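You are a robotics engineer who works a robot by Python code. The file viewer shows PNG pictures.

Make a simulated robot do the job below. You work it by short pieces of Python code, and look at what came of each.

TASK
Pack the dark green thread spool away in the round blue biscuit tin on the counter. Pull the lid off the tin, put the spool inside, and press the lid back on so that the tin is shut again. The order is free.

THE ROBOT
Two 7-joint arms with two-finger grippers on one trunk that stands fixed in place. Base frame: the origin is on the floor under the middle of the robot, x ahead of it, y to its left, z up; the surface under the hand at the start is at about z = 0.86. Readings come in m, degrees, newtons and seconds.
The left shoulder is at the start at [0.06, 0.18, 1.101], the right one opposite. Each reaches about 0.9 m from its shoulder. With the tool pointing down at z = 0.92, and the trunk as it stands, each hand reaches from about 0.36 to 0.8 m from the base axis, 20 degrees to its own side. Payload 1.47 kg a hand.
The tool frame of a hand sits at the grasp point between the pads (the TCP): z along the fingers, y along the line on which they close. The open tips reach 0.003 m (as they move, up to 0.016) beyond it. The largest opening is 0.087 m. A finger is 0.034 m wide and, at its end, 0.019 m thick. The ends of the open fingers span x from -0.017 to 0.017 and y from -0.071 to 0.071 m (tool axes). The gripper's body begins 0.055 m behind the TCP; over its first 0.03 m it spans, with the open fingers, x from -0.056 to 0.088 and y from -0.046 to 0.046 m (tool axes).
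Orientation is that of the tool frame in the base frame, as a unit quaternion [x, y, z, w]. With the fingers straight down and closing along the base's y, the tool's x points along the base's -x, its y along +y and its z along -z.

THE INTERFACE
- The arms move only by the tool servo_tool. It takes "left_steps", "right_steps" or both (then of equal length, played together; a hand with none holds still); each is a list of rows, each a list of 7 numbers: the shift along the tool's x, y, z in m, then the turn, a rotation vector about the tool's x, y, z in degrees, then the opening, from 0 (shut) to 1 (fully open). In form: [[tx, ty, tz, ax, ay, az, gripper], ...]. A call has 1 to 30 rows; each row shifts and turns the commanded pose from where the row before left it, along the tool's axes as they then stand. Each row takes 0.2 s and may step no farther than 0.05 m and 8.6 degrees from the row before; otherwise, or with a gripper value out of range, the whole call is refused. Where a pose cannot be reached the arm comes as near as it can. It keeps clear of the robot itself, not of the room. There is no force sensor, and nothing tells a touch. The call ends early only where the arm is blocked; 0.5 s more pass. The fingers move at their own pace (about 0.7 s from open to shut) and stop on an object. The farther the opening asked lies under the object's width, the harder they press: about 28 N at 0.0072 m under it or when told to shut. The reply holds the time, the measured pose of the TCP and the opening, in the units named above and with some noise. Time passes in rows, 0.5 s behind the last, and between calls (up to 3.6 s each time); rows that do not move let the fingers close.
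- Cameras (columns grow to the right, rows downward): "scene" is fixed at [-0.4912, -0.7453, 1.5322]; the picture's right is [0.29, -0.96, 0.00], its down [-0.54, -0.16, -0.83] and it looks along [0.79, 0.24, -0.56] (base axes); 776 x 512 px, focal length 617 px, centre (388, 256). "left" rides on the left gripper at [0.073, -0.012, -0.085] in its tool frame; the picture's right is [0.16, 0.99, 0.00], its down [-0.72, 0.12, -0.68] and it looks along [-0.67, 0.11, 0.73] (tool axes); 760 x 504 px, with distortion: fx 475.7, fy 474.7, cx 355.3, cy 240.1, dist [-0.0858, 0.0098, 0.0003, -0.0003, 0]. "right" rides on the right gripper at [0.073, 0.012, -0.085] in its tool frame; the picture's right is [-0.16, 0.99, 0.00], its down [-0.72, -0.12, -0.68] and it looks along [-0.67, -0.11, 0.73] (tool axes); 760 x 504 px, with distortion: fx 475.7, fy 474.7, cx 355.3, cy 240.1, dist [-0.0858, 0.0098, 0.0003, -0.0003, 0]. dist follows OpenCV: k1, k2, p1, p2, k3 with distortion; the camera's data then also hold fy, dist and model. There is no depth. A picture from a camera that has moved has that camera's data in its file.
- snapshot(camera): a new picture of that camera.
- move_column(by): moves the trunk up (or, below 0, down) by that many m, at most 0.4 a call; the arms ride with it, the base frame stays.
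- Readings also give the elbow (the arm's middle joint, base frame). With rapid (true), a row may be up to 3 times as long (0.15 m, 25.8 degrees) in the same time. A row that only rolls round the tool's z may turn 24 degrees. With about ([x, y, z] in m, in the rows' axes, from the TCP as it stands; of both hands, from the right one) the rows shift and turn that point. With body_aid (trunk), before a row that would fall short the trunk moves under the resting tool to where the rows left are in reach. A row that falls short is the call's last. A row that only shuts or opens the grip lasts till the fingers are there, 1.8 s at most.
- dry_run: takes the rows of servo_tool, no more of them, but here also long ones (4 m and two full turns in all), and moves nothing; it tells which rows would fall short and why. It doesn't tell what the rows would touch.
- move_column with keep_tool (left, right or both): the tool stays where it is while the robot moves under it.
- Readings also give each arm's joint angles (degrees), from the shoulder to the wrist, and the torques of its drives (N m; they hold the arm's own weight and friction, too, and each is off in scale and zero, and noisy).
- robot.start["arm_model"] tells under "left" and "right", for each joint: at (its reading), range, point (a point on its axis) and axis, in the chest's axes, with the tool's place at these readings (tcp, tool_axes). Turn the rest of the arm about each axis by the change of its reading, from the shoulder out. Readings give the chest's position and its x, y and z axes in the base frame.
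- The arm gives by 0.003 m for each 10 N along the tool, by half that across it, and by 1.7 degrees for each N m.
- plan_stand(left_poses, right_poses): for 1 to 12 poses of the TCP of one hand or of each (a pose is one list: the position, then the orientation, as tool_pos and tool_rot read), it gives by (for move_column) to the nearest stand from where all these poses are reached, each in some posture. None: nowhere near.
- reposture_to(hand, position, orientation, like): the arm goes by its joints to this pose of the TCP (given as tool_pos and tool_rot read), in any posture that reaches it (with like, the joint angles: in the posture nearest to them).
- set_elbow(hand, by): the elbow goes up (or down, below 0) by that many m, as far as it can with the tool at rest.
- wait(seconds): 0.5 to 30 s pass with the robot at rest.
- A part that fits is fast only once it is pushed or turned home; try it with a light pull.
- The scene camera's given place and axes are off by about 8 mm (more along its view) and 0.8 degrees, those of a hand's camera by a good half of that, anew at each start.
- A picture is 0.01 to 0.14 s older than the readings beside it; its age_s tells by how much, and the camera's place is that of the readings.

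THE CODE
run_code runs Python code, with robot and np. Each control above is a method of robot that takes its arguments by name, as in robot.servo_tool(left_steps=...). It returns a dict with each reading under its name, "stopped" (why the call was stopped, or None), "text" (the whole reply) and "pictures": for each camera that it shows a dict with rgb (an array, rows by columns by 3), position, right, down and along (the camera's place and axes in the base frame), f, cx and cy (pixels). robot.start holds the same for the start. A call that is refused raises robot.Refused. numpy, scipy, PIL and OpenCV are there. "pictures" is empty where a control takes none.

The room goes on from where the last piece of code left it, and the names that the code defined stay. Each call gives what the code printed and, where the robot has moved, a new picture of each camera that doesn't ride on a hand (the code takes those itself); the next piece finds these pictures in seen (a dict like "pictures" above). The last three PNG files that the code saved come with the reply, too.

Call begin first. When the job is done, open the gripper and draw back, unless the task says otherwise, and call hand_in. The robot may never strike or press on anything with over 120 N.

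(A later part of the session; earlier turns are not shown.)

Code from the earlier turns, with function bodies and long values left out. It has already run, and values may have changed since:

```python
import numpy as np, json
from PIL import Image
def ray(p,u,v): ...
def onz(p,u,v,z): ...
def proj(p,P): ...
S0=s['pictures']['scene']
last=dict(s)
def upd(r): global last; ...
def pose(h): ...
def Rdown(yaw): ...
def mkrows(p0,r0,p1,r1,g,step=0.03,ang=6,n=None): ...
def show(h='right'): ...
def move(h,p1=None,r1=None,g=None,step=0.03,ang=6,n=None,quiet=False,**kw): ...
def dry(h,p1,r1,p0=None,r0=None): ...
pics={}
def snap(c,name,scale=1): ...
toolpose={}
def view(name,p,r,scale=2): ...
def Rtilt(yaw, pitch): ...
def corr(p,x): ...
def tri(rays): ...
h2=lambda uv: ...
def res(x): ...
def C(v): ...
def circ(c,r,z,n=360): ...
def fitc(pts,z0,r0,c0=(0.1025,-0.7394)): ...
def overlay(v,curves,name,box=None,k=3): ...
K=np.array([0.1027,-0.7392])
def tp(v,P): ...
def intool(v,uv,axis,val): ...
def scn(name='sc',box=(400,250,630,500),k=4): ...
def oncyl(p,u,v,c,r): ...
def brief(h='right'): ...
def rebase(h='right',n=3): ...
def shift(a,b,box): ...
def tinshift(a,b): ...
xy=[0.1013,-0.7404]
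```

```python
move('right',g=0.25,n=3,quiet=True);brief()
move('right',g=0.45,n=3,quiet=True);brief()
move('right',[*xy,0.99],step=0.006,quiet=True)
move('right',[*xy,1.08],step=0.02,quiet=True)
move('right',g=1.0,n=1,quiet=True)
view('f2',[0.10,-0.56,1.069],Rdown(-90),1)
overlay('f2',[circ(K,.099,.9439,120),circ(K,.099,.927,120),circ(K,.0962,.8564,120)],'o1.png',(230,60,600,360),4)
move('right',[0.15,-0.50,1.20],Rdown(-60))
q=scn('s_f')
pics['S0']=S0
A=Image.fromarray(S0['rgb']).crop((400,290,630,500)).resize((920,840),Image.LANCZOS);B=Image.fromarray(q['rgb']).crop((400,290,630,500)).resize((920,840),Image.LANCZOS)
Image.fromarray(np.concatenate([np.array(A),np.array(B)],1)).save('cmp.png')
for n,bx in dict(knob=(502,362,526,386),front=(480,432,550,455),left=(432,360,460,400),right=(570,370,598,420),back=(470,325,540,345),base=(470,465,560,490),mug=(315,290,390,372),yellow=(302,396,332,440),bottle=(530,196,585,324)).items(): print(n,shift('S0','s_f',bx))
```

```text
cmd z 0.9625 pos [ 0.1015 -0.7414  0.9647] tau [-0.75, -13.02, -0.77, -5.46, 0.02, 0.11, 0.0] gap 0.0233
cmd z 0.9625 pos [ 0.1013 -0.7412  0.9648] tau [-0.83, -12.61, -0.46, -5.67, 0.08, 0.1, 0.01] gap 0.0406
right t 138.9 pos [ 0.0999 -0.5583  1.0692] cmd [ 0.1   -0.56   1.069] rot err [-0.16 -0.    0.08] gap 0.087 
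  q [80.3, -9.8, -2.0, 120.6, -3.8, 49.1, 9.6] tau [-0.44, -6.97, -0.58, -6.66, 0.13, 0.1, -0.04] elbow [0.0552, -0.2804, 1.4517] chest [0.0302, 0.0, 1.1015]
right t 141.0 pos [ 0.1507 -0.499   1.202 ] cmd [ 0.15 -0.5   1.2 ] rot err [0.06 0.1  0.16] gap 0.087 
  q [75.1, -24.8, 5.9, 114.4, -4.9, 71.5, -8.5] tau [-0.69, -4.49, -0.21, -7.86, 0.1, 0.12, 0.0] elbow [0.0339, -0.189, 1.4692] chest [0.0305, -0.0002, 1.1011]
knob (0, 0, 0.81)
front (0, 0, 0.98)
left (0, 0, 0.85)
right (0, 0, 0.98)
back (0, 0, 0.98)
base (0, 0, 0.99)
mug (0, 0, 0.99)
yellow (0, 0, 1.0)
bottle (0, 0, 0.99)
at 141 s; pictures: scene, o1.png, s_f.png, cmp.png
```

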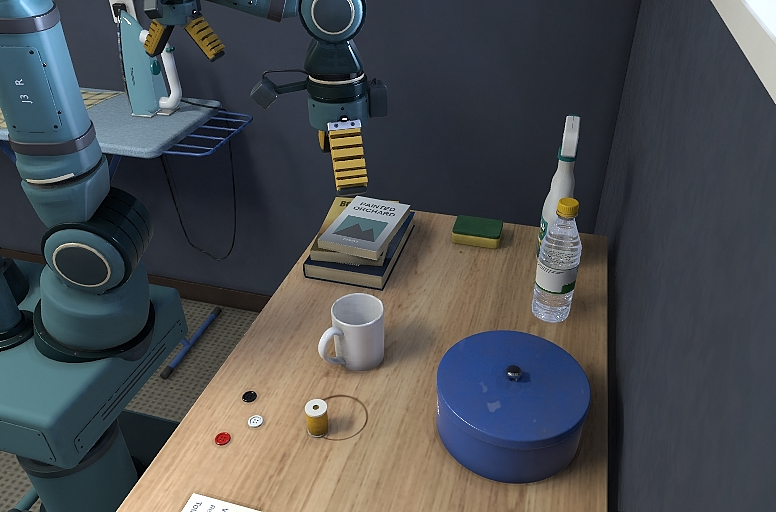

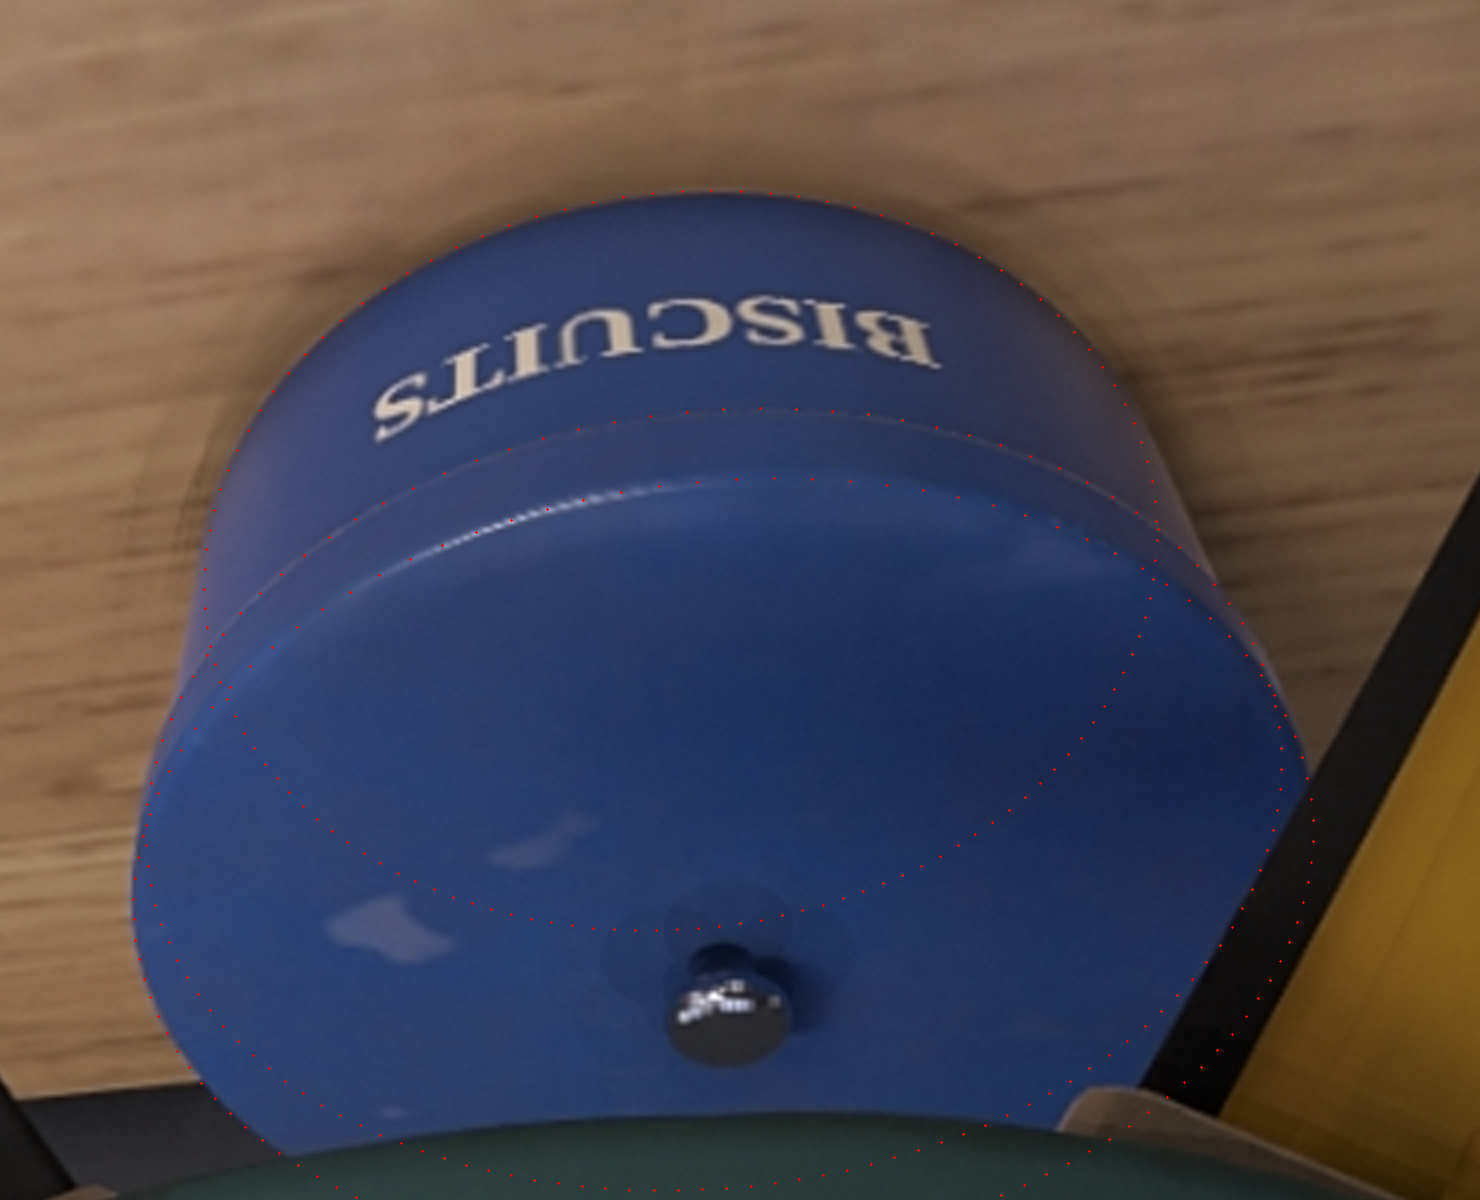

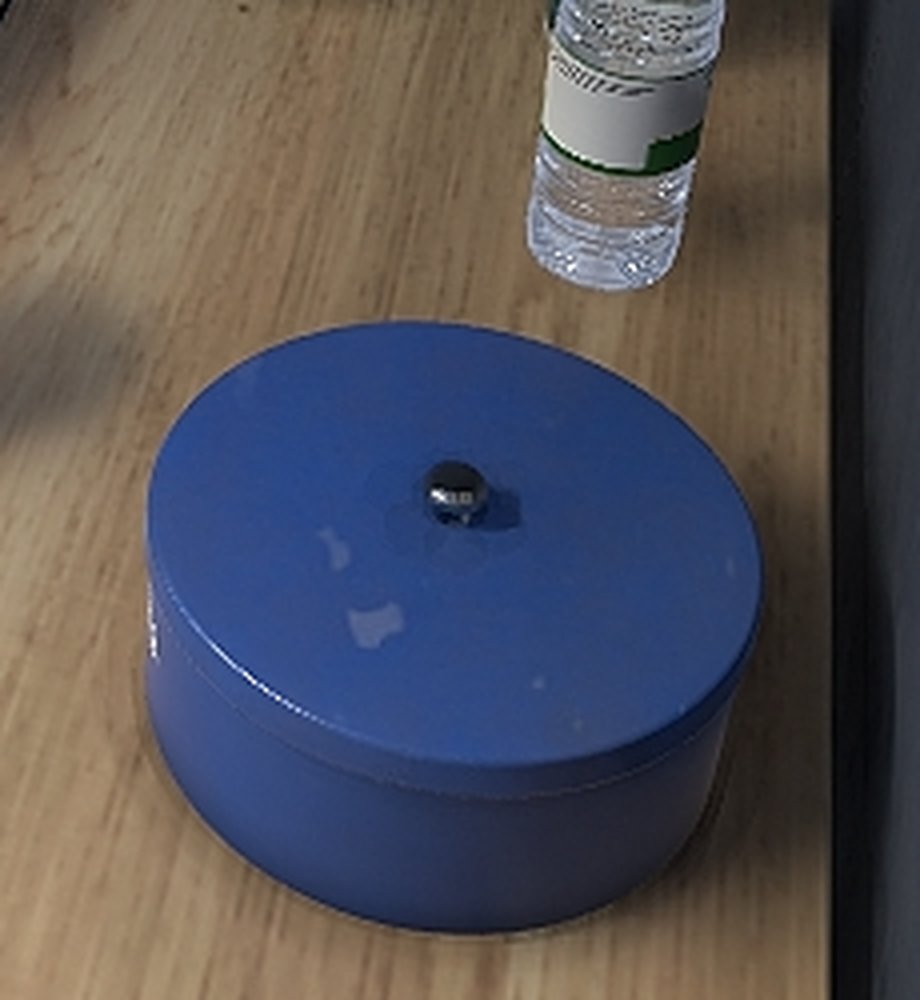

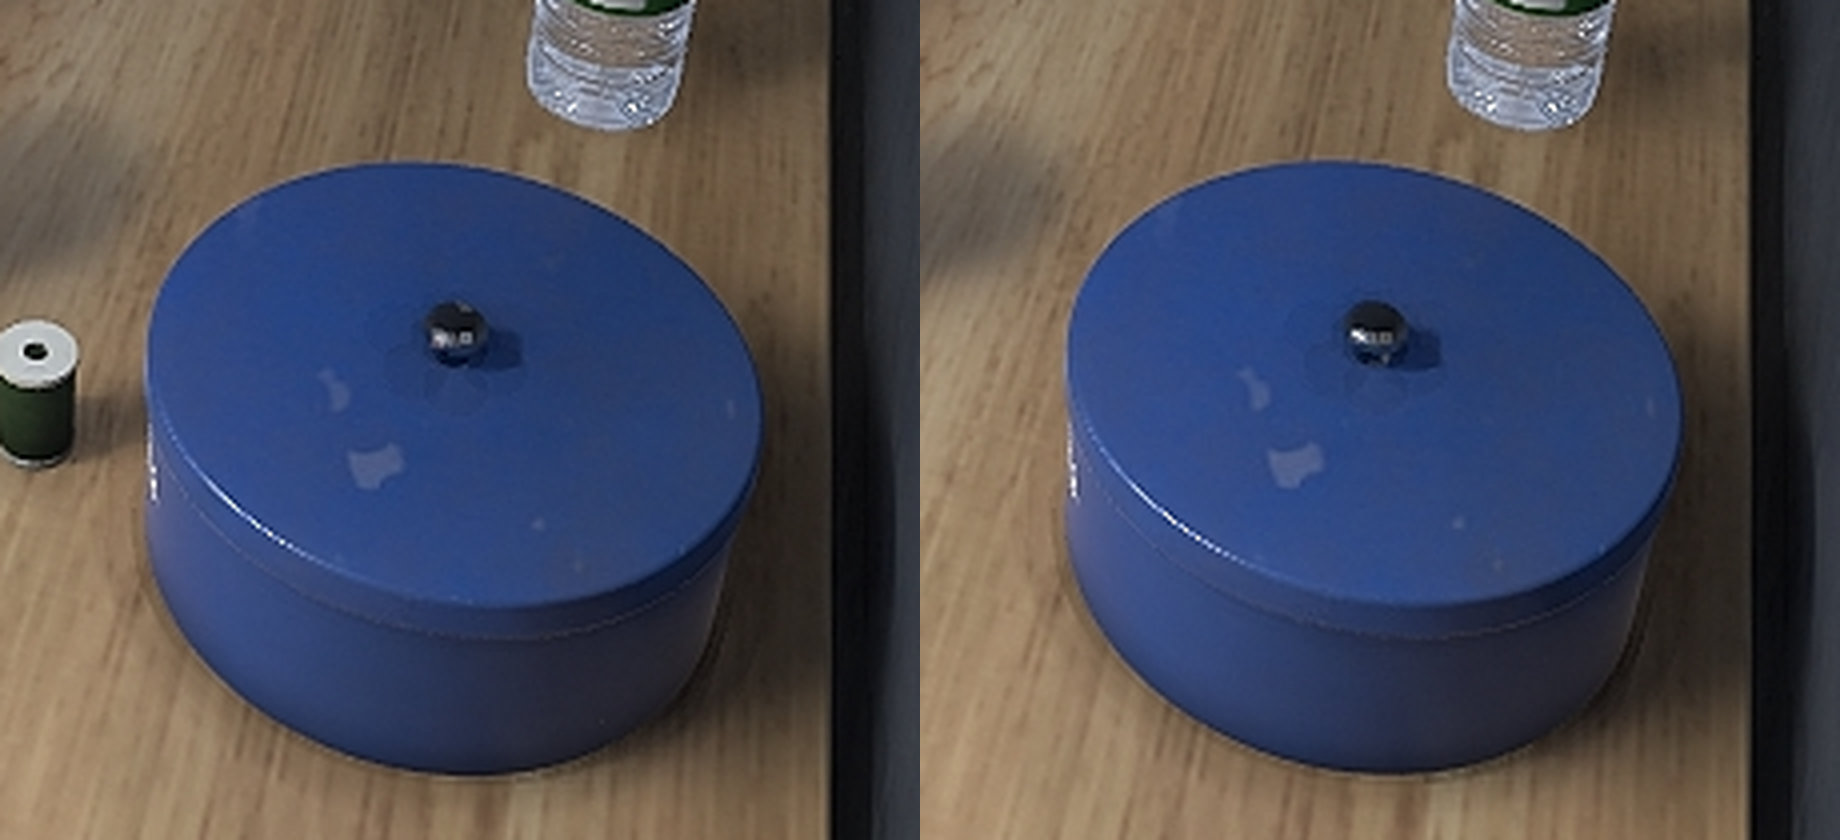

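Request:
hand_in()

```text
Handed in.
```

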